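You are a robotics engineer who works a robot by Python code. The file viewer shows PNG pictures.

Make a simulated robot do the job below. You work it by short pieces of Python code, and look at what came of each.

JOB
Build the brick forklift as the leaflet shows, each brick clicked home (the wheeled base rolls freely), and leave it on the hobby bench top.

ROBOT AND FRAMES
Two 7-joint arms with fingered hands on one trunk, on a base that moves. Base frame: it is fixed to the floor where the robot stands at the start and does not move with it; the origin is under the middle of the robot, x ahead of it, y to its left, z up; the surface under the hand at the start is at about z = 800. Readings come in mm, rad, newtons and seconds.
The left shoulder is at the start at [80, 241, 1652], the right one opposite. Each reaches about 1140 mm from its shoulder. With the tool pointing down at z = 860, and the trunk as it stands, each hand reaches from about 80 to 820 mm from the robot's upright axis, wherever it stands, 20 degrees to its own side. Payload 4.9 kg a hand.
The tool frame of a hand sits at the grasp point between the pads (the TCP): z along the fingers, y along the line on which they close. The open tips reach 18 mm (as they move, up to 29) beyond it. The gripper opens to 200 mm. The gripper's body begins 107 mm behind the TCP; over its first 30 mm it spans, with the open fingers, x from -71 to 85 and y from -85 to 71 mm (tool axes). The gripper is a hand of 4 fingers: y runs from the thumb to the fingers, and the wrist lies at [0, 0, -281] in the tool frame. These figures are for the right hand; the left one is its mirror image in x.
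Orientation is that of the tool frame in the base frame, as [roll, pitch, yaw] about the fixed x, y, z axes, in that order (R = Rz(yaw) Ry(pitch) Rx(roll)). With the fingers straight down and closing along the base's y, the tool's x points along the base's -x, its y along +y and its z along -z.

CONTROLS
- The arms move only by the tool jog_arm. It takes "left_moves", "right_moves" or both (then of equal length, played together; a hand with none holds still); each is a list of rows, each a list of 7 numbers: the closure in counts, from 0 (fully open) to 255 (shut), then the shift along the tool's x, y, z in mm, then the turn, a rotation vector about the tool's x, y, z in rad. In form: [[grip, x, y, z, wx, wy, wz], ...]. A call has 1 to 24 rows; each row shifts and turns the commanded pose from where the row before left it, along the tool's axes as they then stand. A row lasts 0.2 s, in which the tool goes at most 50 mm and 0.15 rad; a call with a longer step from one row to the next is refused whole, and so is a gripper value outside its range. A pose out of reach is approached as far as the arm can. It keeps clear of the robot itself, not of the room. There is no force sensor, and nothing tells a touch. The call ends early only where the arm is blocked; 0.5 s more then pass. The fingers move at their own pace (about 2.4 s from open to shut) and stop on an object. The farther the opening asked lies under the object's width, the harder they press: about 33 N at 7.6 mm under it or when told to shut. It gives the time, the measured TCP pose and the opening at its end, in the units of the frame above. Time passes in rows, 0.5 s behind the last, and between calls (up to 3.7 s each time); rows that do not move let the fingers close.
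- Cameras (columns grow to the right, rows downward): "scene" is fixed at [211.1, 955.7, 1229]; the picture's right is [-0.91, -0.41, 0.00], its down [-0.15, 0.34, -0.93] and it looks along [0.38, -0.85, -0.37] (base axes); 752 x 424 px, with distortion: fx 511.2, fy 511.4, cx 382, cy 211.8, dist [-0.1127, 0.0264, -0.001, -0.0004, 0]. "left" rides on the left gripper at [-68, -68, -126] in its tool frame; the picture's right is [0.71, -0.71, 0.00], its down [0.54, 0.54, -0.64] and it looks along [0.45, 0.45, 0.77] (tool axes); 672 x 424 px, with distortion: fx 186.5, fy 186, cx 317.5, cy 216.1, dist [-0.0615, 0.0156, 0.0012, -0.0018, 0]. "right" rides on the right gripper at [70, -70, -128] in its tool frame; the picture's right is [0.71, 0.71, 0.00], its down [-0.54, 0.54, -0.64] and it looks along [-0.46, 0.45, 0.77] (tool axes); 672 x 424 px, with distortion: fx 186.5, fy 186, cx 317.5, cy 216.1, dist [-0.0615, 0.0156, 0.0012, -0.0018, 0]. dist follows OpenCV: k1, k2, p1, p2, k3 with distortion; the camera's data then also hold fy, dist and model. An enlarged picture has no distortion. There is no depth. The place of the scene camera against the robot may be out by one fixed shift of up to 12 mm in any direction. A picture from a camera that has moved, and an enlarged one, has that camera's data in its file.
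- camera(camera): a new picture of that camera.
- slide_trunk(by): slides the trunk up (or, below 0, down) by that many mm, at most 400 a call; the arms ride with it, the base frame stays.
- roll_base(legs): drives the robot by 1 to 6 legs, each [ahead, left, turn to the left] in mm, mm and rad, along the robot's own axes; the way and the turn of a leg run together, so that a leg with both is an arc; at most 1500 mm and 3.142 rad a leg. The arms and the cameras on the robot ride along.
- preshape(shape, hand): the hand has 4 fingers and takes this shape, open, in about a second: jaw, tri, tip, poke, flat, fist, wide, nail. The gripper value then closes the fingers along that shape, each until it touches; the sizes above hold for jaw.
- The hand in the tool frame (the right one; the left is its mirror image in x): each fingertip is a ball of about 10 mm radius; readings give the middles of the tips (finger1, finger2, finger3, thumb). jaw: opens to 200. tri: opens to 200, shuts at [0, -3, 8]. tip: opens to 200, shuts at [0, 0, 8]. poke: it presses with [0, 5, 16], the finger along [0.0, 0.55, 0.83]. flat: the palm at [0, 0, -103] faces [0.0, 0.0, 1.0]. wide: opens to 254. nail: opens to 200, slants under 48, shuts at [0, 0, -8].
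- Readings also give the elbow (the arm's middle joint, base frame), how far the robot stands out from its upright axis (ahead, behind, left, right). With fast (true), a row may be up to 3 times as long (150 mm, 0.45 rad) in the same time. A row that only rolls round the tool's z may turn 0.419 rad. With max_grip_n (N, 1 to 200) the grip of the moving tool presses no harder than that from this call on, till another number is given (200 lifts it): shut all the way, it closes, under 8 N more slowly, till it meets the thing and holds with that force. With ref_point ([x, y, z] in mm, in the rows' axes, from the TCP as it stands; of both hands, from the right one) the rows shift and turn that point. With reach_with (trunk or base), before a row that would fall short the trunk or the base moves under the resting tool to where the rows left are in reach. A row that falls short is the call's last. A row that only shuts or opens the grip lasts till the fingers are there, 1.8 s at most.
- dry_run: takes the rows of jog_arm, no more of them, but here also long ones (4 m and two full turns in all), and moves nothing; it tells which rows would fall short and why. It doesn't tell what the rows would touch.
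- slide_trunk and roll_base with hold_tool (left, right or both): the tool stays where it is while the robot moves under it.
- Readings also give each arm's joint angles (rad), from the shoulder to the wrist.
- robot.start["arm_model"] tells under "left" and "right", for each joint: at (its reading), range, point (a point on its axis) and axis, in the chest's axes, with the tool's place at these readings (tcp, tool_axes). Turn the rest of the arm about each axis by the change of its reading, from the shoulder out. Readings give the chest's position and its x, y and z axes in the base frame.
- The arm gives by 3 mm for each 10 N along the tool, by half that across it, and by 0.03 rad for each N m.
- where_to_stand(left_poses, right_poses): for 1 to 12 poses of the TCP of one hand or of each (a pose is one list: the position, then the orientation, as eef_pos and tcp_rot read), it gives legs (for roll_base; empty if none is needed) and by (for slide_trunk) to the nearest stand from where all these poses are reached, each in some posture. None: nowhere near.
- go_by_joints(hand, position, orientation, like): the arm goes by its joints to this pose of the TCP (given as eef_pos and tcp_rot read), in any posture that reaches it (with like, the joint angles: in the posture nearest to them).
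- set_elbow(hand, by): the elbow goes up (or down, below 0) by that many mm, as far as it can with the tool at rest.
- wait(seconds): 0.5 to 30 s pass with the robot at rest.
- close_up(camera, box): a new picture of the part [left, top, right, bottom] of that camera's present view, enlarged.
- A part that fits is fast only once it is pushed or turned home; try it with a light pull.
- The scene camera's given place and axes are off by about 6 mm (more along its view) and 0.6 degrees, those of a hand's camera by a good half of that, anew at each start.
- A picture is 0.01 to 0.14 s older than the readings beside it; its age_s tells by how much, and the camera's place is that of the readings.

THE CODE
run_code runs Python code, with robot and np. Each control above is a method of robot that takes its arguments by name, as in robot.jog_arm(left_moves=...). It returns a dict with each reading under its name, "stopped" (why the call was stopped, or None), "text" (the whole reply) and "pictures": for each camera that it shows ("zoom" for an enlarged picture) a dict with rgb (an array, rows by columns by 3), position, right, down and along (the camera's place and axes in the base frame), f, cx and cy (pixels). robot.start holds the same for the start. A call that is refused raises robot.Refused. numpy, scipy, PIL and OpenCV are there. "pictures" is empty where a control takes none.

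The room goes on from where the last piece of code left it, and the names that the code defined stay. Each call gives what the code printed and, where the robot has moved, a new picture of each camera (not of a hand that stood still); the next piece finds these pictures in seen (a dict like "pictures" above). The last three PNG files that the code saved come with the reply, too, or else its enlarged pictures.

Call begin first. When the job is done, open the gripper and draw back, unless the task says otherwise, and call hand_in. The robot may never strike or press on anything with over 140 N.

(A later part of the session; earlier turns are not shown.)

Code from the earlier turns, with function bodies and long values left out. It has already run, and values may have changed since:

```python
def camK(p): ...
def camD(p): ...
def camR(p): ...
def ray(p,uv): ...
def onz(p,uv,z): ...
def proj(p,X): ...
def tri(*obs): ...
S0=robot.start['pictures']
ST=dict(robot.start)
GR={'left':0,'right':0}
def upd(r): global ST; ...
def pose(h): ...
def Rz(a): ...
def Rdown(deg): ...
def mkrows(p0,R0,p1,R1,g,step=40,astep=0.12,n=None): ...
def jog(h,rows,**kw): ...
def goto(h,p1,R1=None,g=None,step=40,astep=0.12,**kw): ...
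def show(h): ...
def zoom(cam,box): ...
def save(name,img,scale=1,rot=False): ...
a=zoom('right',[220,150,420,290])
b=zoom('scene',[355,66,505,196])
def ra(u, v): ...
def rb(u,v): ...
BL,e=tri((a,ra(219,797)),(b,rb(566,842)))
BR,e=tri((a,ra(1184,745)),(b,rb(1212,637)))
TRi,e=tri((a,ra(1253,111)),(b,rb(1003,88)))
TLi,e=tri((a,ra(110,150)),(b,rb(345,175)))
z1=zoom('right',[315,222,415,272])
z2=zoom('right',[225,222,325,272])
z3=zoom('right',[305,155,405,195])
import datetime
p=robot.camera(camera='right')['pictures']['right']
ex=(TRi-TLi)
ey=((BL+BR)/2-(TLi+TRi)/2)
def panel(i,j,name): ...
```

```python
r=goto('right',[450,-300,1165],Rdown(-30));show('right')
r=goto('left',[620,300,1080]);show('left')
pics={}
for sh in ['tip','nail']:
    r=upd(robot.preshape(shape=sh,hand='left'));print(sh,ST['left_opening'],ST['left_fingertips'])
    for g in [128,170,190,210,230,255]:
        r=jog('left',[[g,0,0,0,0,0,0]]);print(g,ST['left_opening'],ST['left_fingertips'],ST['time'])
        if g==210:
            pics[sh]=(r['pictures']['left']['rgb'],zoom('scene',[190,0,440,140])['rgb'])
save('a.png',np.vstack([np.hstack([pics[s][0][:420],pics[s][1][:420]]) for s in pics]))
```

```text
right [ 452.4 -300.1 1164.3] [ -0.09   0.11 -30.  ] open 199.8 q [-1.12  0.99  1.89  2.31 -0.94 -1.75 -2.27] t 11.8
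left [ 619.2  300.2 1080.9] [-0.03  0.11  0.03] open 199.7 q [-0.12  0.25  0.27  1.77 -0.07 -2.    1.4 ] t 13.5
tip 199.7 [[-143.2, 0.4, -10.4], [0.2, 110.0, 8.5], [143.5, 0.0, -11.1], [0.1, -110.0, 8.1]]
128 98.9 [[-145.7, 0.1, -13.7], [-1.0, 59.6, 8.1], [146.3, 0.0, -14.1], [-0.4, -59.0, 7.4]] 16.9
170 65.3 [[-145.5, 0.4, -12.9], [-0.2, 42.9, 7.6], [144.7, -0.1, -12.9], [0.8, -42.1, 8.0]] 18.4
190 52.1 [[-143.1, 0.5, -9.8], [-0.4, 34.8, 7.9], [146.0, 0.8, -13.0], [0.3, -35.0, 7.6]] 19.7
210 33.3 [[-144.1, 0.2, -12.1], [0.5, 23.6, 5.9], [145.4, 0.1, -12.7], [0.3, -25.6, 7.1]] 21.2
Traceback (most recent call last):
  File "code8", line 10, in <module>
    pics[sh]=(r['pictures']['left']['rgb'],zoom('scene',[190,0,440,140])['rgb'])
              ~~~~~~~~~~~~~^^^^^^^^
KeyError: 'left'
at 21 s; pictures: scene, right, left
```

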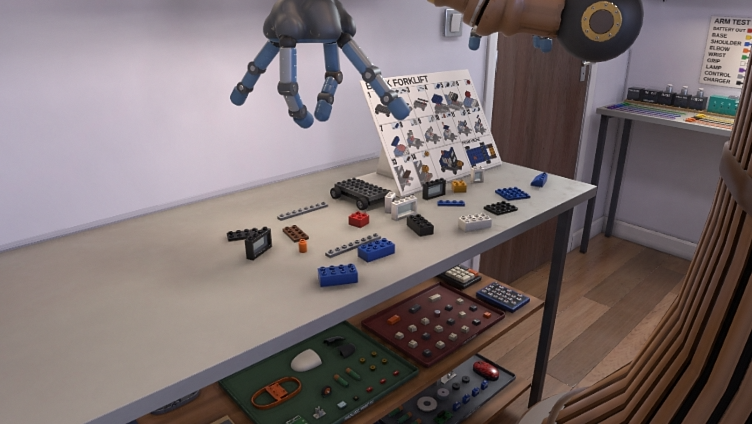

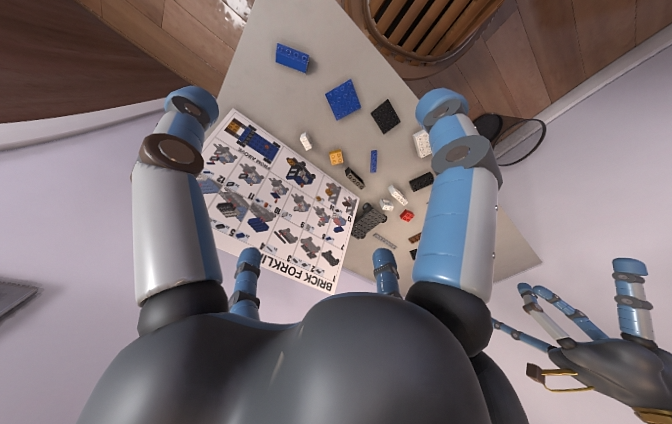

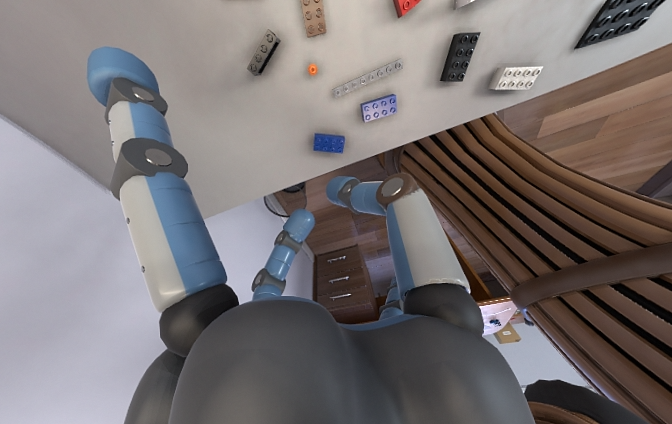

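```python
def cam(c): return robot.camera(camera=c)['pictures'][c]
pics=[]
def snap():
    pics.append(np.hstack([zoom('left',[255,160,385,260])['rgb'][:420],zoom('scene',[220,20,420,140])['rgb'][:420]]))
snap()
for g in [230,255]:
    r=jog('left',[[g,0,0,0,0,0,0]]);print(g,ST['left_opening'],ST['left_fingertips'],ST['time'])
r=upd(robot.preshape(shape='nail',hand='left'));print(ST['left_opening'],ST['left_fingertips'])
for g in [128,170,190,200,210,220,230,240,255]:
    r=jog('left',[[g,0,0,0,0,0,0]]*2);print(g,ST['left_opening'],ST['left_fingertips'],ST['time'])
    if g in(210,230): snap()
save('a.png',np.vstack(pics))
print(r['text'])
```

```text
230 17.1 [[-138.8, -1.1, -7.0], [0.0, 18.4, 6.9], [145.4, 0.1, -12.7], [-0.2, -19.4, 7.3]] 22.7
255 0.0 [[-142.2, -0.2, -8.8], [0.3, 6.9, 7.1], [140.2, 0.2, -7.7], [-0.5, -5.4, 7.2]] 24.0
187.5 [[-144.8, -0.2, -13.8], [0.3, 100.2, 11.6], [142.4, 0.0, -10.1], [0.7, -104.6, 10.4]]
128 98.3 [[-145.7, -0.2, -13.0], [-1.0, 58.9, 8.4], [146.4, 0.5, -13.0], [-0.4, -59.1, 8.0]] 27.6
170 67.3 [[-139.8, 0.1, -7.9], [-0.4, 42.8, 5.4], [145.0, 0.0, -11.8], [0.2, -42.4, 4.8]] 28.9
190 50.6 [[-145.9, -0.2, -13.0], [-0.6, 34.5, -6.0], [146.7, 0.2, -13.3], [-0.2, -35.1, -6.5]] 30.7
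200 46.0 [[-145.4, -0.2, -13.4], [0.3, 31.7, -8.0], [144.5, 0.1, -13.1], [0.3, -30.7, -8.5]] 31.9
210 35.9 [[-143.2, 0.0, -10.9], [-0.2, 26.5, -9.0], [143.6, 0.1, -11.5], [0.1, -27.4, -9.1]] 32.9
220 27.5 [[-144.5, 0.9, -10.4], [-0.1, 24.0, -7.3], [143.6, 0.1, -11.5], [0.3, -23.0, -8.1]] 34.2
230 18.9 [[-144.1, 0.6, -11.9], [0.1, 14.4, -10.4], [143.4, 0.3, -12.1], [-0.3, -17.7, -10.2]] 35.3
240 10.5 [[-144.3, -0.3, -11.7], [-0.6, 15.0, -7.4], [146.4, -0.5, -13.7], [0.1, -15.4, -8.3]] 36.6
255 0.0 [[-138.3, -0.5, -7.3], [0.1, 6.9, -8.7], [138.0, -0.3, -7.5], [0.1, -5.8, -9.8]] 37.7
time: 37.7
left_eef_pos: [619.1, 300.4, 1081.0]
left_tcp_rot: [-3.139, -0.002, -3.141]
left_opening: 0.0
left_shape: nail
left_fingertips: [[-138.3, -0.5, -7.3], [0.1, 6.9, -8.7], [138.0, -0.3, -7.5], [0.1, -5.8, -9.8]]
left_joint angles: [-0.12, 0.248, 0.272, 1.766, -0.072, -2.004, 1.396]
left_elbow: [227.6, 233.4, 1226.7]
right_eef_pos: [452.8, -300.1, 1164.4]
right_tcp_rot: [-3.139, -0.002, 2.614]
right_opening: 199.8
right_shape: jaw
right_fingertips: [[109.2, 0.5, 8.0], [0.2, 109.3, 8.2], [-108.6, -0.3, 8.1], [-0.5, -110.0, 7.8]]
right_joint angles: [-1.121, 0.995, 1.88, 2.306, -0.948, -1.747, -2.264]
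right_elbow: [277.8, 73.4, 1395.5]
left joints allow a turn about the tool's z of: [4.538, -1.745]
trunk travel left (down, up): [-670.0, 170.0]
robot x, y, heading: [0.9, -0.8, 0.001]
stands out: [770.0, 300.0, 376.0, 410.0]
chest position: [6.5, 1.0, 1651.2]
chest axes: [[1.0, 0.0, -0.0036], [0.0, 1.0, -0.0009], [0.0036, 0.0009, 1.0]]
at 38 s; pictures: scene, left, a.png
```

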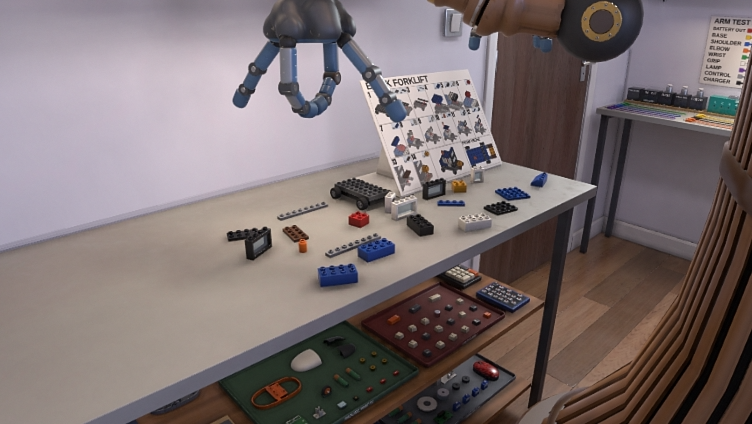

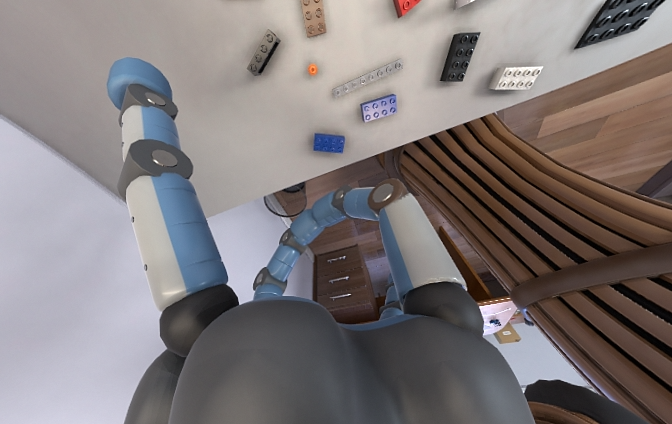

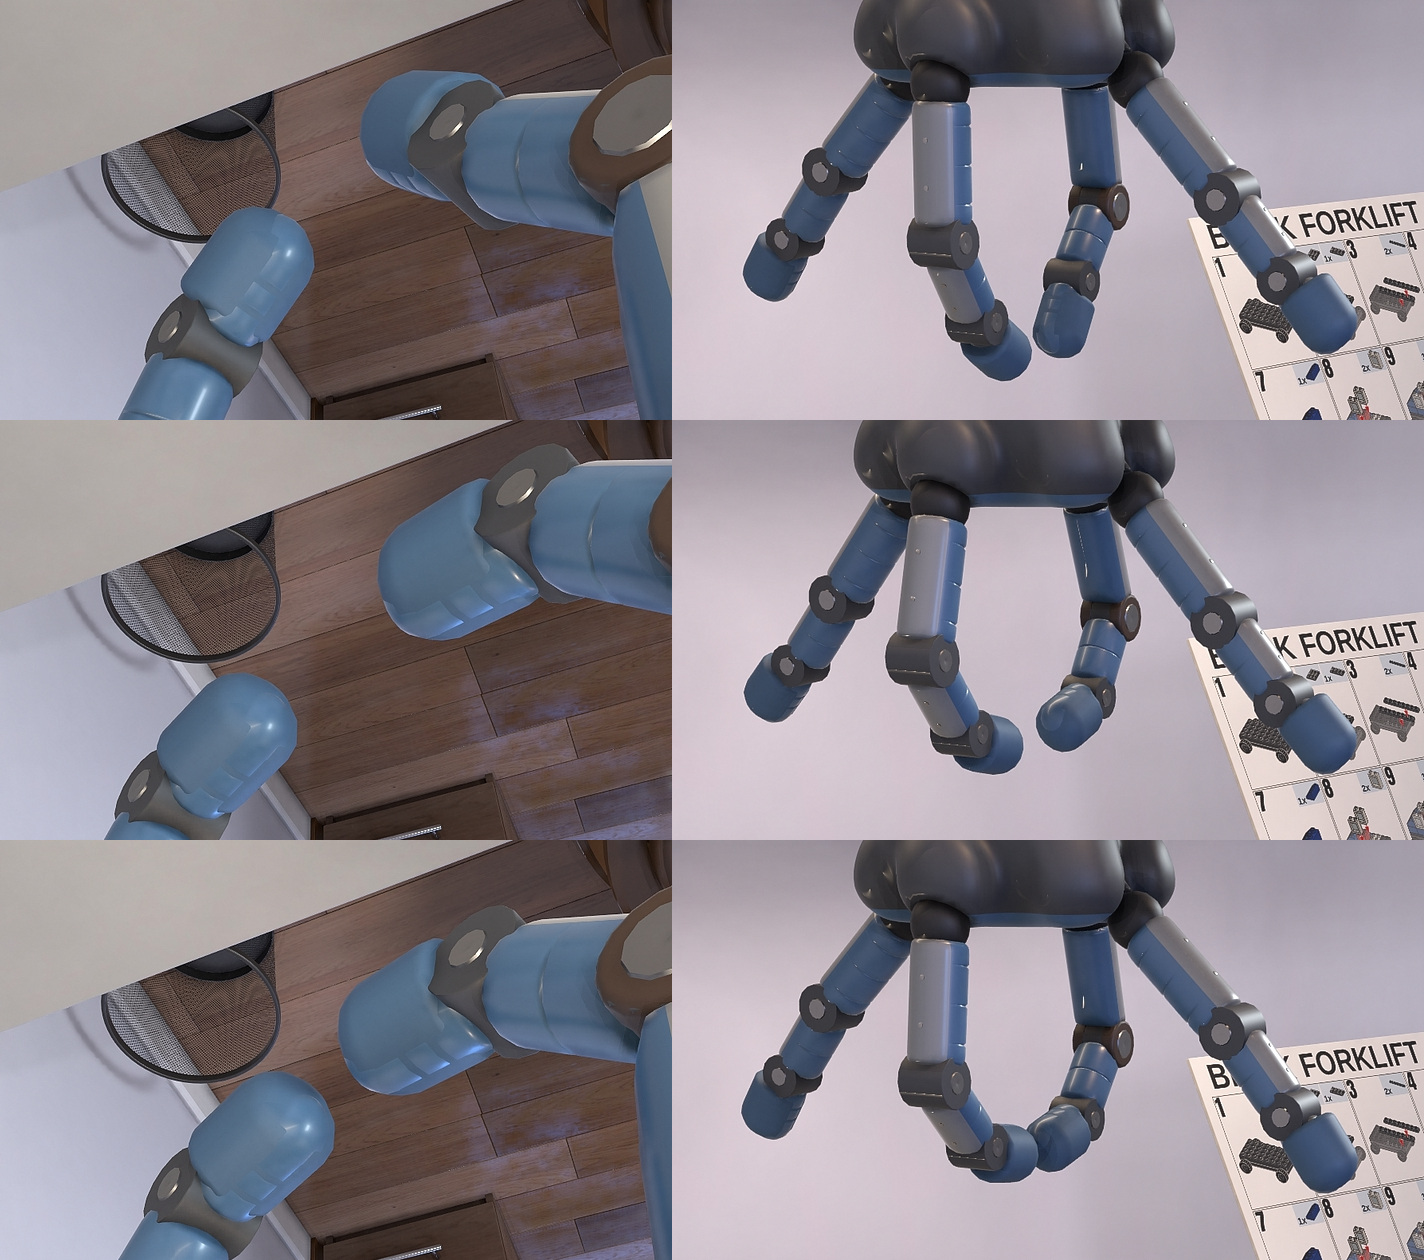

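```python
pics=[]
r=upd(robot.preshape(shape='poke',hand='left'));print(ST['left_opening'],ST['left_fingertips']);snap()
r=upd(robot.preshape(shape='tri',hand='left'));print(ST['left_opening'],ST['left_fingertips'])
for g in [170,210,255]:
    r=jog('left',[[g,0,0,0,0,0,0]]*2);print(g,ST['left_opening'],ST['left_fingertips'],ST['time'])
    if g in(210,): snap()
r=upd(robot.preshape(shape='jaw',hand='left'));print(ST['left_opening'],ST['left_fingertips'])
for g in [170,210,255]:
    r=jog('left',[[g,0,0,0,0,0,0]]*2);print(g,ST['left_opening'],ST['left_fingertips'],ST['time'])
    if g in(210,): snap()
save('a.png',np.vstack(pics))
r=upd(robot.preshape(shape='tip',hand='left'));GR['left']=0
```

```text
0.0 [[-30.8, -0.1, -36.0], [-0.5, 33.3, -36.9], [32.7, 0.8, -37.3], [0.3, 4.8, 5.8]]
189.4 [[-107.0, 1.1, 8.0], [-0.9, 107.2, 8.2], [108.1, -1.3, 8.1], [-0.1, -104.9, 9.5]]
170 65.2 [[-41.3, -0.2, 7.6], [0.0, 41.7, 7.9], [41.7, -0.3, 8.1], [0.5, -43.0, 8.9]] 43.4
210 34.2 [[-26.8, 0.5, 7.9], [0.2, 27.1, 7.8], [27.6, 0.5, 8.3], [0.1, -27.5, 8.2]] 45.0
255 0.1 [[-10.0, 1.2, 9.0], [0.6, 8.4, 9.0], [9.8, 0.9, 9.1], [-0.4, -8.2, 7.7]] 47.1
186.7 [[-102.3, -0.6, 12.0], [-0.1, 99.8, 11.3], [99.6, -0.1, 12.0], [-0.4, -104.0, 10.3]]
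170 67.1 [[-42.1, -0.3, 7.4], [0.3, 41.9, 7.8], [42.0, 0.7, 8.1], [-0.3, -43.0, 8.4]] 51.2
210 34.7 [[-27.7, -0.1, 7.6], [-0.2, 26.8, 8.6], [27.2, -0.1, 8.2], [0.3, -27.4, 7.9]] 52.8
255 0.0 [[-10.3, 1.5, 9.9], [0.2, 10.2, 9.2], [9.9, 1.1, 10.5], [-0.4, -7.8, 8.8]] 54.9
at 57 s; pictures: scene, left, a.png
```

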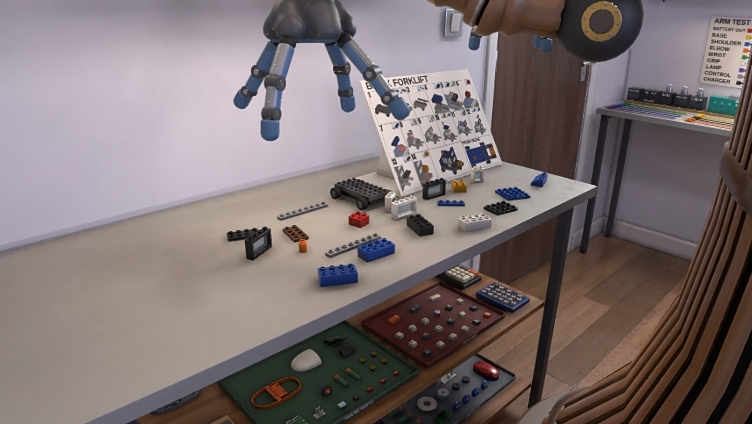

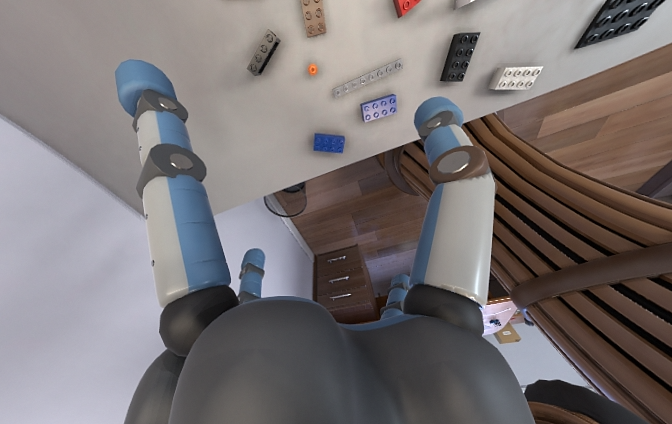

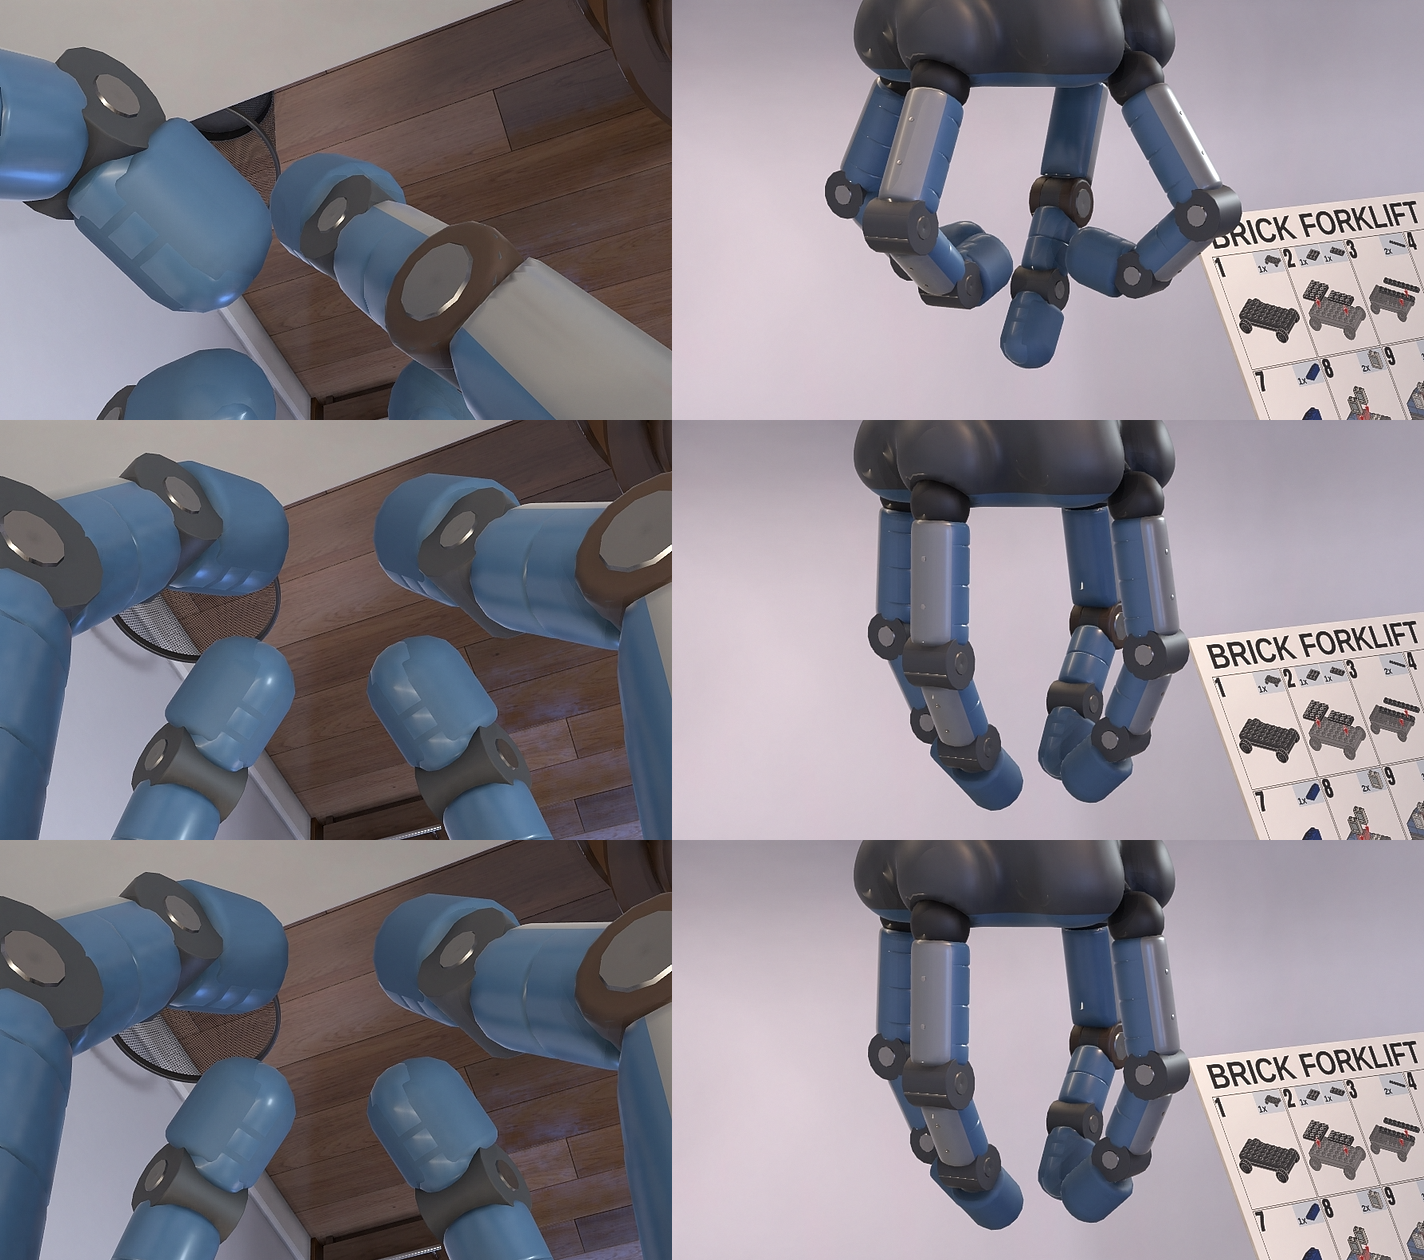

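```python
r=goto('left',[690,200,960],Rdown(-135),astep=0.14);show('left')
def shot(c,box=None):
    p=cam(c) if box is None else zoom(c,box)
    p=dict(p);p['cam']=c
    if c!='scene': p['tp'],p['tR']=pose(c)
    return p
P=shot('left')
def zat(c,X,w=112,P=None):
    if P is None:P=cam(c)
    uv=proj(P,X)[0];W=P['rgb'].shape[1];H=P['rgb'].shape[0];h=w*H/W
    l=np.clip(uv[0]-w/2,0,W-w);t=np.clip(uv[1]-h/2,0,H-h)
    return shot(c,[l,t,l+w,t+h])
z1=zat('left',[662,75,815],P=P);z2=zat('left',[720,-40,830],P=P);z3=zat('left',[750,200,806],P=P)
save('a.png',np.vstack([np.hstack([z1['rgb'][:420],z2['rgb'][:420]]),np.hstack([z3['rgb'][:420],zat('left',[730,320,820],P=P)['rgb'][:420]])]))
```

```text
left [688.6 199.4 960.9] [  -0.09    0.17 -135.08] open 199.8 q [ 0.01  0.35 -0.12  1.32  0.04 -1.67 -0.68] t 61.2
at 61 s; pictures: scene, left, a.png
```

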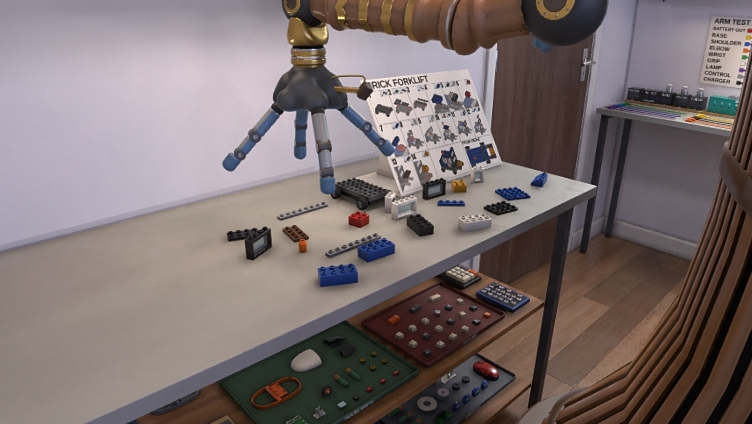

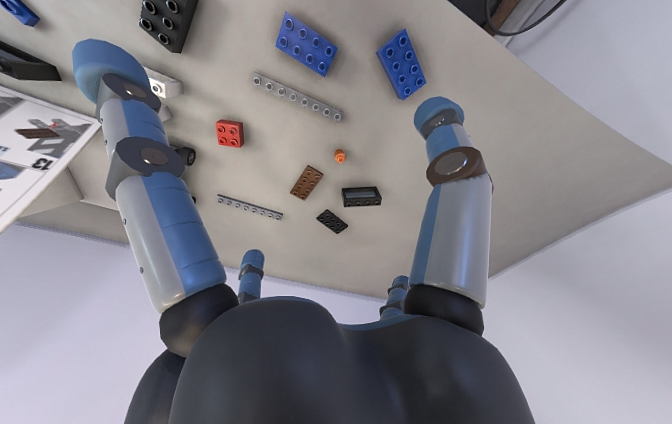

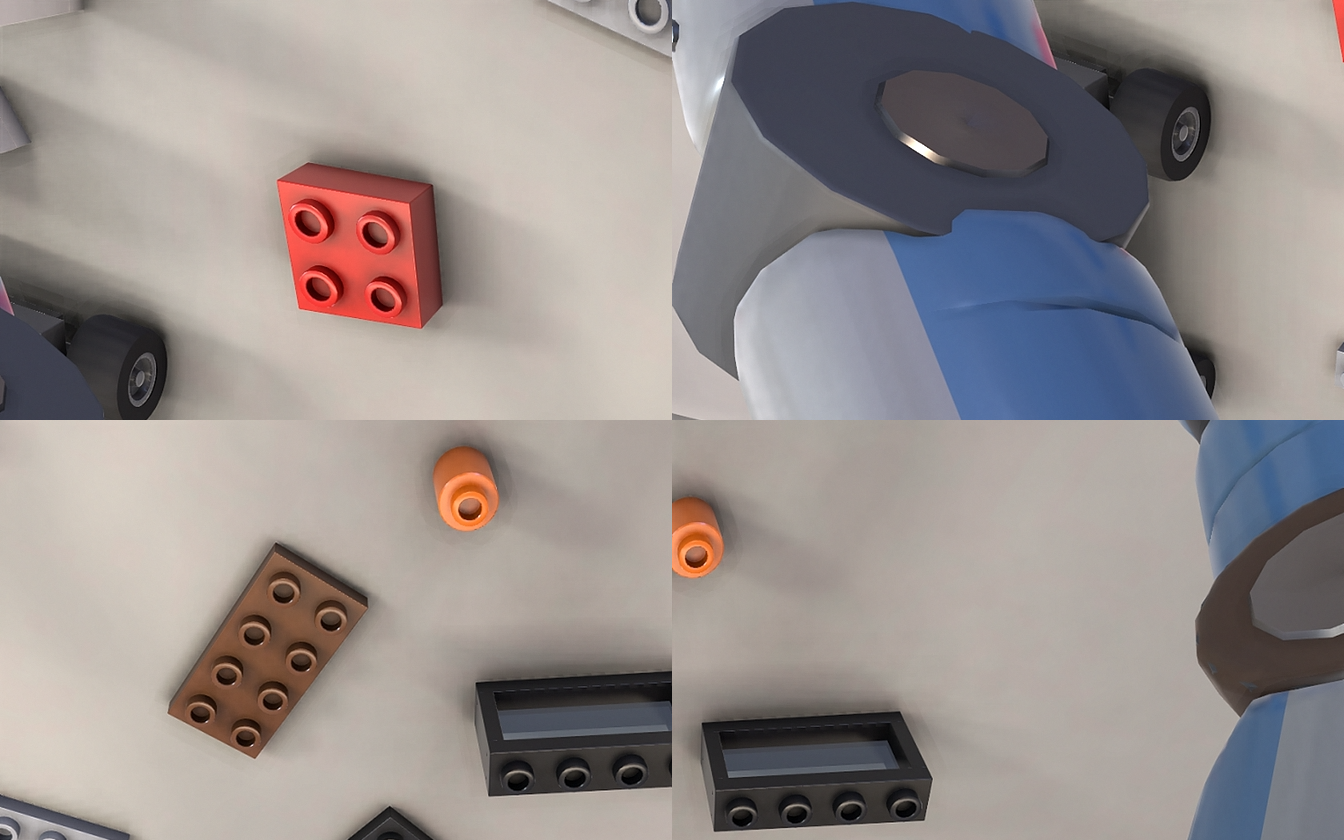

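```python
src=r'''
import numpy as np, cv2
from scipy.spatial.transform import Rotation as Rot
from scipy.ndimage import map_coordinates, gaussian_filter
from scipy.optimize import minimize, least_squares
DIM=dict(P=16.0,HB=19.2,HP=6.4,RS=4.7,RI=3.0,HS=4.5,GAP=0.1)
CAL={c:np.zeros(6) for c in('left','right','scene')}
def T4(R=None,p=None):
    T=np.eye(4)
    if R is not None:T[:3,:3]=R
    if p is not None:T[:3,3]=p
    return T
def Txyz(x,y,z,yaw=0): return T4(Rot.from_euler('z',yaw,degrees=True).as_matrix(),[x,y,z])
def Tv(v): return T4(Rot.from_rotvec(v[3:6]).as_matrix(),v[:3])
def inv(T): return np.linalg.inv(T)
def ap(T,X): return X@T[:3,:3].T+T[:3,3]
def Tstr(T):
    e=Rot.from_matrix(T[:3,:3]).as_euler('ZYX',degrees=True)
    return '[%.2f %.2f %.2f] yaw %.2f tiltY %.2f tiltX %.2f'%(*T[:3,3],*e)
def campose(p,cal=None):
    c=CAL[p['cam']] if cal is None else cal
    R=np.array([p['right'],p['down'],p['along']],float).T
    U,_,V=np.linalg.svd(R);R=U@V
    tR=p.get('tR',np.eye(3))
    return T4(tR@Rot.from_rotvec(c[3:]).as_matrix()@tR.T@R,np.array(p['position'],float)+tR@c[:3])
def cproj(p,X,C=None):
    if C is None:C=campose(p)
    c=(np.atleast_2d(X)-C[:3,3])@C[:3,:3]
    x=c[:,0]/c[:,2];y=c[:,1]/c[:,2]
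    d=p.get('dist')
    if d is not None:
        r2=x*x+y*y;k=1+d[0]*r2+d[1]*r2*r2
        x,y=x*k+2*d[2]*x*y+d[3]*(r2+2*x*x),y*k+d[2]*(r2+2*y*y)+2*d[3]*x*y
    return np.c_[p['f']*x+p['cx'],p.get('fy',p['f'])*y+p['cy']]
def cray(p,uv):
    K=np.array([[p['f'],0,p['cx']],[0,p.get('fy',p['f']),p['cy']],[0,0,1.]])
    D=np.zeros(5) if p.get('dist') is None else np.array(p['dist'],float)
    n=cv2.undistortPointsIter(np.array([[uv]],float),K,D,None,None,(3,100,1e-9))[0,0]
    C=campose(p);d=C[:3,:3]@np.array([n[0],n[1],1]);return C[:3,3],d/np.linalg.norm(d)
def conz(p,uv,z):
    o,d=cray(p,uv);return o+d*(z-o[2])/d[2]
class Model:
    def __init__(s): s.X=[];s.T=[];s.K=[];s.poly=[];s.cyl=[]
    def line(s,a,b,kind=0,ds=1.5,n=None):
        a=np.array(a,float);b=np.array(b,float);L=np.linalg.norm(b-a)
        n=n or max(2,int(round(L/ds)))
        for t in (np.arange(n)+.5)/n: s.X.append(a+(b-a)*t);s.T.append((b-a)/L);s.K.append(kind)
    def circ(s,c,r,kind,n=16,ax=2):
        for a in np.arange(n)*2*np.pi/n:
            u,v=(np.array([1.,0,0]),np.array([0,1.,0])) if ax==2 else (np.array([1.,0,0]),np.array([0,0,1.]))
            s.X.append(np.array(c)+r*(u*np.cos(a)+v*np.sin(a)));s.T.append(-u*np.sin(a)+v*np.cos(a));s.K.append(kind)
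    def solid(s,lo,hi,extra=()):
        N=np.vstack([np.eye(3),-np.eye(3)]+[e[0] for e in extra]);d=np.r_[hi,-np.array(lo),[e[1] for e in extra]]
        s.poly.append((N,d))
    def box(s,lo,hi,ns=(None,None,None),bottom=True):
        s.solid(lo,hi)
        for y in(lo[1],hi[1]):
            s.line([lo[0],y,hi[2]],[hi[0],y,hi[2]],0,n=ns[0])
            if bottom:s.line([lo[0],y,lo[2]],[hi[0],y,lo[2]],1,n=ns[0])
        for x in(lo[0],hi[0]):
            s.line([x,lo[1],hi[2]],[x,hi[1],hi[2]],0,n=ns[1])
            if bottom:s.line([x,lo[1],lo[2]],[x,hi[1],lo[2]],1,n=ns[1])
            for y in(lo[1],hi[1]): s.line([x,y,lo[2]],[x,y,hi[2]],2,n=ns[2])
    def stud(s,x,y,z,D):
        s.circ([x,y,z+D['HS']],D['RS'],3);s.circ([x,y,z+D['HS']],D['RI'],4,12);s.circ([x,y,z],D['RS'],5)
        s.cyl.append((x,y,z,z+D['HS'],D['RS']))
    def done(s):
        s.X=np.array(s.X);s.T=np.array(s.T);s.K=np.array(s.K);s.cyl=np.array(s.cyl).reshape(-1,5);return s
    def hits(s,X,o,eps=0.12):
        # segment X->o (part frame) blocked?
        d=o-X;h=np.zeros(len(X),bool)
        for N,dd in s.poly:
            a=d@N.T;b=(dd-eps)-X@N.T
            with np.errstate(divide='ignore',invalid='ignore'): t=b/a
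            t0=np.max(np.where(a<0,t,0),1);t1=np.min(np.where(a>0,t,1),1)
            h|=(np.maximum(t0,0)<np.minimum(t1,1))
        for x,y,z0,z1,r in s.cyl:
            q=X[:,:2]-[x,y];A=(d[:,:2]**2).sum(1)+1e-9;B=(q*d[:,:2]).sum(1);Cc=(q*q).sum(1)-(r-eps)**2
            di=B*B-A*Cc;ok=di>0;sq=np.sqrt(np.maximum(di,0))
            ta=(z0+eps-X[:,2])/d[:,2];tb=(z1-eps-X[:,2])/d[:,2]
            t0=np.maximum(np.maximum((-B-sq)/A,np.minimum(ta,tb)),0);t1=np.minimum(np.minimum((-B+sq)/A,np.maximum(ta,tb)),1)
            h|=ok&(t0<t1)
        return h
def mk(kind,nx,ny,D=None):
    D=D or DIM;P=D['P'];m=Model();g=D['GAP'];m.kind=kind;m.nx=nx;m.ny=ny
    H={'plate':D['HP'],'brick':D['HB'],'window':2*D['HB'],'slope':D['HB'],'round':D['HB'],'base':0}[kind];m.H=H
    a,b=nx*P/2-g,ny*P/2-g
    studs=[((i-(nx-1)/2)*P,(j-(ny-1)/2)*P) for i in range(nx) for j in range(ny)]
    if kind=='round':
        m.circ([0,0,H],a,0,32);m.circ([0,0,0],a,1,32);m.cyl.append((0,0,0,H,a))
    elif kind=='slope':  # nx=2: studs on the +x half
        l=D.get('LIP',3.4);n=np.array([-(H-l),0,a]);n/=np.linalg.norm(n)
        m.solid([-a,-b,0],[a,b,H],[(n,n@np.array([0,0,H]))])
        pr=[(-a,0),(a,0),(a,H),(0,H),(-a,l)]
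        for i,(x,z) in enumerate(pr):
            m.line([x,-b,z],[x,b,z],1 if z==0 else 0,n=40);x2,z2=pr[(i+1)%5]
            for y in(-b,b): m.line([x,y,z],[x2,y,z2],1 if i==0 else 0,n=[20,12,10,14,2][i])
        studs=[s for s in studs if s[0]>0]
    elif kind=='base':
        m.box([-a,-b,-D.get('HT',6.4)],[a,b,0],(nx*10,ny*10,4))
    else: m.box([-a,-b,0],[a,b,H],(nx*10,ny*10,{'plate':4,'brick':12,'window':24}[kind]))
    for x,y in studs:m.stud(x,y,H,D)
    m.studs=np.array(studs)
    return m.done()
def grads(p,sig):
    k='_g%.1f'%sig
    if k not in p:
        I=np.sqrt(p['rgb'].astype(np.float32)+4)*16
        I=cv2.GaussianBlur(I,(0,0),sig)
        gx=cv2.Sobel(I,cv2.CV_32F,1,0,ksize=1)/2;gy=cv2.Sobel(I,cv2.CV_32F,0,1,ksize=1)/2
        p[k]=np.dstack([(gx*gx).mean(2),(gx*gy).mean(2),(gy*gy).mean(2)])
    return p[k]
def gsamp(G,uv,n):
    sh=uv.shape[:-1];u=uv.reshape(-1,2).astype(np.float32)
    L=len(u);W=1024;pad=(-L)%W;u=np.vstack([u,np.zeros((pad,2),np.float32)]).reshape(-1,W,2)
    g=cv2.remap(G,u[...,0].copy(),u[...,1].copy(),cv2.INTER_LINEAR,borderMode=cv2.BORDER_CONSTANT).reshape(-1,3)[:L].reshape(*sh,3)
    a=n[...,0]**2*g[...,0]+2*n[...,0]*n[...,1]*g[...,1]+n[...,1]**2*g[...,2]
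    b=g[...,0]+g[...,2]-a
    return np.maximum(np.sqrt(np.maximum(a,0))-0.7*np.sqrt(np.maximum(b,0)),0)
def caps_hit(X,o,caps):
    h=np.zeros(len(X),bool);d=o-X;L=np.linalg.norm(d,axis=1);d=d/L[:,None]
    for c,r in caps:
        t=np.clip(((c-X)*d).sum(1),0,L);h|=np.linalg.norm(X+d*t[:,None]-c,axis=1)<r
    return h
def visible(p,m,T,others=(),kinds=None):
    C=campose(p);o=C[:3,3];Xw=ap(T,m.X)
    v=~m.hits(m.X,ap(inv(T),o))
    if kinds is not None: v&=np.isin(m.K,kinds)
    for m2,T2 in others:
        i=np.where(v)[0];Ti=inv(T2);v[i]&=~m2.hits(ap(Ti,Xw[i]),ap(Ti,o),eps=-0.25)
    if p.get('caps'): v&=~caps_hit(Xw,o,p['caps'])
    uv=cproj(p,Xw,C);H,W=p['rgb'].shape[:2]
    v&=(uv[:,0]>4)&(uv[:,0]<W-5)&(uv[:,1]>4)&(uv[:,1]<H-5)&((Xw-o)@C[:3,2]>10)
    return np.where(v)[0]
def pn(p,X,Tn,C=None):
    u=cproj(p,X,C);t=cproj(p,X+0.05*Tn,C)-u;t/=np.linalg.norm(t,axis=1)[:,None]+1e-12
    return u,np.c_[-t[:,1],t[:,0]]
def sat(g): return g/(g+3.)
def match(p,X,Tn,L=4,sig=1.0,C=None):
    u,n=pn(p,X,Tn,C);s=np.arange(-L,L+.01,.25);t=np.c_[n[:,1],-n[:,0]]
    g=0
    for k in(-1.5,0,1.5): g=g+gsamp(grads(p,sig),u[:,None]+n[:,None]*s[None,:,None]+k*t[:,None],n[:,None])/3
    pk=np.zeros_like(g,bool);pk[:,1:-1]=(g[:,1:-1]>=g[:,:-2])&(g[:,1:-1]>g[:,2:])
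    sc=np.where(pk,g*np.exp(-.5*(s/(0.7*L))**2),0);i=np.clip(sc.argmax(1),2,len(s)-3);ar=np.arange(len(u))
    a,b,c=g[ar,i-2],g[ar,i],g[ar,i+2];de=np.clip((a-c)/(2*(a-2*b+c)-1e-9),-1,1)*.5
    w=np.where((sc.max(1)>0.8),sat(b),0)
    return u+n*(s[i]+de)[:,None],n,w
KW=np.array([1,0.6,0.8,0.6,0.5,0.4])
def fit(pics,items,T,dof=(0,1,5),others=(),Ls=(6,4,3,2,2),kinds=None,prior=None,world=False):
    """items: [(model,Tlocal)], rigid; T pose; dof in own frame; prior=(T0,sig6)"""
    dof=list(dof);T=T.copy()
    for L in Ls:
        obs=[]
        for p in pics:
            Xs=[];Ts=[];Ks=[]
            for k,(m,Tl) in enumerate(items):
                oth=[(m2,T@T2) for j,(m2,T2) in enumerate(items) if j!=k]+list(others)
                i=visible(p,m,T@Tl,oth,kinds);Xs.append(ap(Tl,m.X[i]));Ts.append(m.T[i]@Tl[:3,:3].T);Ks.append(m.K[i])
            X=np.vstack(Xs);Tn=np.vstack(Ts);K=np.concatenate(Ks)
            if len(X)<5: continue
            q,n,w=match(p,ap(T,X),Tn@T[:3,:3].T,L,1.0 if L<5 else 1.5)
            obs.append((p,campose(p),X,q,n,w*KW[K]))
        def mkT(x):
            v=np.zeros(6);v[dof]=x;v[3:]/=50;return T@Tv(v)
        def raw(x):
            T2=mkT(x);return np.concatenate([((cproj(p,ap(T2,X),C)-q)*n).sum(1) for p,C,X,q,n,w in obs])
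        W=np.concatenate([o[5] for o in obs]);x=np.zeros(len(dof))
        J=np.array([(raw(x+1e-3*e)-raw(x))/1e-3 for e in np.eye(len(dof))]).T;r0=raw(x)
        if prior is not None:
            def pr(x):
                D=inv(prior[0])@mkT(x);return np.r_[D[:3,3],Rot.from_matrix(D[:3,:3]).as_rotvec()]/prior[1]*3
            Jp=np.array([(pr(x+1e-3*e)-pr(x))/1e-3 for e in np.eye(len(dof))]).T;rp=pr(x)
        else: Jp=np.eye(len(dof))*1e-2;rp=np.zeros(len(dof))
        for it in range(8):
            r=r0+J@x;ww=W/(1+(r/(0.25*L+.1))**2)
            A=J.T@(J*ww[:,None])+Jp.T@Jp;x=-np.linalg.solve(A,J.T@(ww*r0)+Jp.T@rp)
        T=mkT(x)
    r=r0+J@x
    info=dict(n=len(r),inl=float((W*(abs(r)<1)).sum()/max(1e-9,W.sum())),sc=float((W*(abs(r)<1)).mean()),sd=np.sqrt(np.diag(np.linalg.inv(A)))*2)
    return T,info
def search(pics,items,T,rx=10,ry=None,dx=1.0,ra=10,da=2.5,sig=2.0,others=(),rz=0,sub=2):
    ry=rx if ry is None else ry;best=(-1,None)
    gx,gy,gz=np.meshgrid(np.arange(-rx,rx+.01,dx),np.arange(-ry,ry+.01,dx),np.arange(-rz,rz+.01,dx));G=np.c_[gx.ravel(),gy.ravel(),gz.ravel()]@T[:3,:3].T
    for a in np.arange(-ra,ra+.01,da):
        Ta=T@Txyz(0,0,0,a);S=np.zeros(len(G));N=0
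        for p in pics:
            C=campose(p)
            for k,(m,Tl) in enumerate(items):
                oth=[(m2,Ta@T2) for j,(m2,T2) in enumerate(items) if j!=k]+list(others)
                i=visible(p,m,Ta@Tl,oth)[::sub]
                if len(i)<3: continue
                X=ap(Ta@Tl,m.X[i]);u,n=pn(p,X,m.T[i]@(Ta@Tl)[:3,:3].T,C)
                uv=cproj(p,(X[None]+G[:,None]).reshape(-1,3),C).reshape(len(G),len(X),2)
                S+=(sat(gsamp(grads(p,sig),uv,n[None])*2)*KW[m.K[i]]).sum(1);N+=len(i)
        if N==0: continue
        j=S.argmax()
        if S[j]/N>best[0]: best=(S[j]/N,T4(None,G[j])@Ta)
    return best[1],best[0]
def overlay(p,objs,scale=1,others=(),gamma=0.7,crop=None):
    I=(255*(p['rgb']/255.)**gamma).astype(np.uint8)
    if scale!=1:I=cv2.resize(I,None,fx=scale,fy=scale,interpolation=cv2.INTER_CUBIC)
    I=np.ascontiguousarray(I)
    for k,ob in enumerate(objs):
        m,T=ob[:2];col=ob[2] if len(ob)>2 else (0,255,0)
        i=visible(p,m,T,[o[:2] for j,o in enumerate(objs) if j!=k]+list(others))
        for u in (cproj(p,ap(T,m.X[i]))+.5)*scale-.5: cv2.circle(I,(int(u[0]*16),int(u[1]*16)),int(12*max(1,scale*.6)),col,-1,cv2.LINE_AA,4)
    return I
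'''
open('vis.py','w').write(src);exec(src)
I4=np.eye(4)
mred=mk('brick',2,2);mbr=mk('plate',4,2)
c=conz(z1,(353,252),819);print(c)
T,s=search([z1],[(mred,I4)],Txyz(c[0],c[1],800,0),6,ra=45,da=3);print(Tstr(T),s)
T,i=fit([z1],[(mred,I4)],T,(0,1,2,5));print(Tstr(T),i);Tred=T
c=conz(z3,(267,236),806);print(c)
T,s=search([z3],[(mbr,I4)],Txyz(c[0],c[1],800,0),6,ra=90,da=3);print(Tstr(T),s)
T,i=fit([z3],[(mbr,I4)],T,(0,1,2,5));print(Tstr(T),i);Tbr=T
save('a.png',np.hstack([overlay(z1,[(mred,Tred)],3)[400:1100,750:1400],overlay(z3,[(mbr,Tbr)],3)[350:1050,480:1150]]))
```

```text
[669.34  75.91 819.  ]
[670.34 75.91 800.00] yaw -9.00 tiltY 0.00 tiltX 0.00 0.4525291531645464
[673.30 70.96 790.46] yaw -9.70 tiltY 0.00 tiltX 0.00 {'n': 304, 'inl': 0.9156226642589914, 'sc': 0.49959370733966396, 'sd': array([0.29, 0.32, 0.8 , 0.25])}
[757.1  180.95 806.  ]
[758.10 179.95 800.00] yaw -33.00 tiltY 0.00 tiltX 0.00 0.45521108458661214
[763.07 179.49 792.76] yaw -33.54 tiltY 0.00 tiltX 0.00 {'n': 488, 'inl': 0.9167442463930119, 'sc': 0.4391137751495566, 'sd': array([0.35, 0.19, 0.69, 0.15])}
at 61 s; pictures: a.png
```

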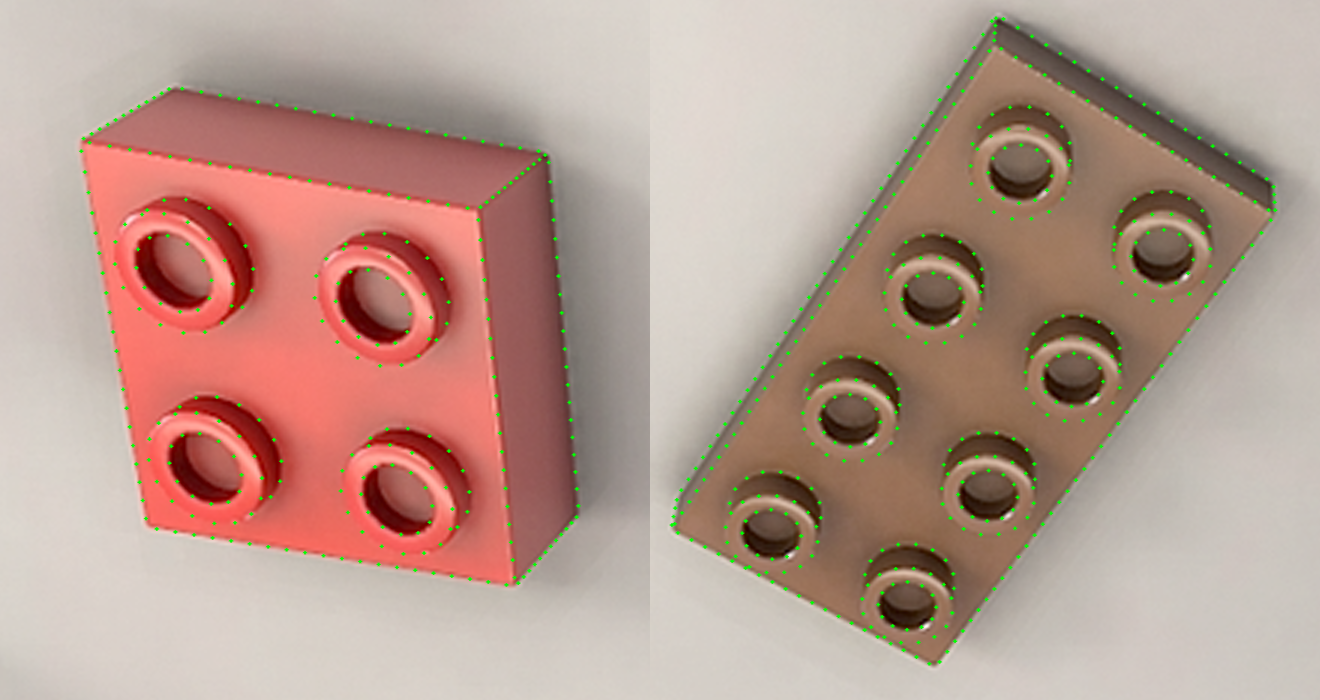

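```python
def fcaps(h):
    p,R=pose(h);caps=[]
    tips=np.array(ST[h+'_fingertips'])
    dirs=np.array([[1,0,0],[0,1,0],[-1,0,0],[0,-1,0]],float)
    if h=='left':dirs[:,0]*=-1
    for t,d in zip(tips,dirs):
        # root, knuckles (rough 3-link finger)
        root=d*52+[0,0,-107];L1,L2=58.,70.
        v=t-root;D=np.linalg.norm(v);D=min(D,L1+L2-0.01);e=v/np.linalg.norm(v)
        nrm=d-(d@e)*e;nrm/=np.linalg.norm(nrm)
        a=(L1*L1-L2*L2+D*D)/(2*D);k=root+e*a+nrm*np.sqrt(max(0,L1*L1-a*a))
        for s in np.linspace(0,1,12): caps.append((p+R@(root+(k-root)*s),15))
        for s in np.linspace(0,1,16): caps.append((p+R@(k+(t-k)*s),15 if s<0.8 else 12.5))
    caps.append((p+R@np.array([0,0,-135]),55))
    return caps
def shot(c,box=None):
    p=cam(c) if box is None else zoom(c,box)
    p=dict(p);p['cam']=c
    if c!='scene': p['tp'],p['tR']=pose(c);p['caps']=fcaps(c)
    return p
def nominal(c):
    P=dict(S0[c]);P['cam']=c
    if c=='scene':return P
    p0=np.array(robot.start[c+'_eef_pos']);R0=Rot.from_euler('xyz',robot.start[c+'_tcp_rot']).as_matrix()
    p,R=pose(c);P['tR']=R
    for k in('right','down','along'):P[k]=R@R0.T@S0[c][k]
    P['position']=p+R@R0.T@(S0[c]['position']-p0);return P
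def zat(c,X,w=None,P=None):
    P=nominal(c);uv=cproj(P,np.array(X,float))[0];H,W=P['rgb'].shape[:2]
    if w is None:w=W/6
    h=w*H/W
    l=np.clip(uv[0]-w/2,0,W-w);t=np.clip(uv[1]-h/2,0,H-h)
    return shot(c,[l,t,l+w,t+h])
def seeable(c,X):
    P=nominal(c);X=np.array(X,float);C=campose(P);q=(X-C[:3,3])@C[:3,:3]
    if q[2]<10 or abs(q[0]/q[2])>1.6 or not(-1.15<q[1]/q[2]<0.4):return False
    return not caps_hit(X[None],C[:3,3],fcaps(c))[0]
tg={'red':[670,75,810],'brown':[758,180,802],'blueA':conz(P,(307,42),815),'blueB':conz(P,(402,63),815),'grayA':conz(P,(297,96),802),'blkwinA':conz(P,(362,198),825),'blk24p':conz(P,(332,220),802)}
print(tg)
views=[]
def collect(h):
    n=[]
    for k,X in tg.items():
        if seeable(h,X): views.append((k,zat(h,X,125 if k=='grayA' else None)));n.append(k)
    print(n)
def Rtilt(yaw,ax=0,ay=0): return Rdown(yaw)@Rot.from_euler('xy',[ax,ay],degrees=True).as_matrix()
collect('left')
for pos,R in [([690,130,900],Rtilt(-135)),([680,170,910],Rtilt(-200)),([640,200,930],Rtilt(-225)),([690,210,930],Rtilt(-140,12,-12)),([620,230,900],Rtilt(-70)),([640,150,920],Rtilt(0)),([640,130,930],Rtilt(70)),([620,200,960],Rtilt(-20,-12,10))]:
    goto('left',pos,R,astep=0.14);show('left');collect('left')
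for k,X in tg.items(): pass
```

```text
{'red': [670, 75, 810], 'brown': [758, 180, 802], 'blueA': array([572.12, 189.  , 815.  ]), 'blueB': array([589.56, 299.  , 815.  ]), 'grayA': array([625.96, 173.29, 802.  ]), 'blkwinA': array([774.47, 276.  , 825.  ]), 'blk24p': array([844.63, 229.29, 802.  ])}
['red', 'brown', 'blueA', 'blueB', 'grayA', 'blkwinA', 'blk24p']
left [690.  130.6 897.9] [   0.09   -0.11 -134.91] open 199.8 q [-0.09  0.39 -0.14  1.11  0.06 -1.49 -0.57] t 62.9
['red', 'brown', 'blueA', 'blueB', 'grayA', 'blk24p']
left [681.7 169.2 910.4] [  0.09  -0.17 160.12] open 199.8 q [ 0.09  0.36 -0.32  1.2   0.11 -1.54 -1.72] t 65.2
['red', 'brown', 'blueA', 'grayA']
left [640.1 199.5 931. ] [  0.03   0.17 134.85] open 199.8 q [ 0.22  0.24 -0.37  1.42  0.09 -1.64 -2.21] t 66.4
['red', 'brown', 'blueA', 'blueB', 'grayA']
left [690.5 210.4 930.8] [ -12.01  -11.63 -139.78] open 199.8 q [-0.    0.59 -0.12  0.83  0.06 -1.71 -0.8 ] t 69.2
['red', 'brown', 'blueA', 'blueB', 'grayA', 'blkwinA', 'blk24p']
left [619.2 231.7 899.7] [ -0.09   0.   -69.76] open 199.8 q [-0.08  0.18  0.07  1.4  -0.02 -1.58  0.36] t 71.6
['red', 'brown', 'blueA', 'blueB', 'grayA', 'blkwinA']
left [640.  147.2 921.1] [-0.03  0.11 -0.38] open 199.8 q [-0.28  0.25  0.15  1.36 -0.04 -1.61  1.7 ] t 74.0
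['red', 'brown', 'blueA', 'blueB', 'grayA']
left [640.8 130.3 929. ] [ 0.03 -0.29 70.28] open 199.8 q [-0.43  0.26  0.3   1.38 -0.08 -1.62  2.93] t 76.1
['red', 'brown', 'blueA', 'blueB', 'grayA']
left [618.2 201.1 960.8] [ 12.01  10.08 -20.55] open 199.8 q [-0.23  0.26  0.04  1.42 -0.26 -1.81  1.34] t 78.8
['brown', 'blueA', 'blueB', 'grayA', 'blkwinA']
at 79 s; pictures: scene, left, 129_zoom.png, 130_zoom.png, 131_zoom.png
```

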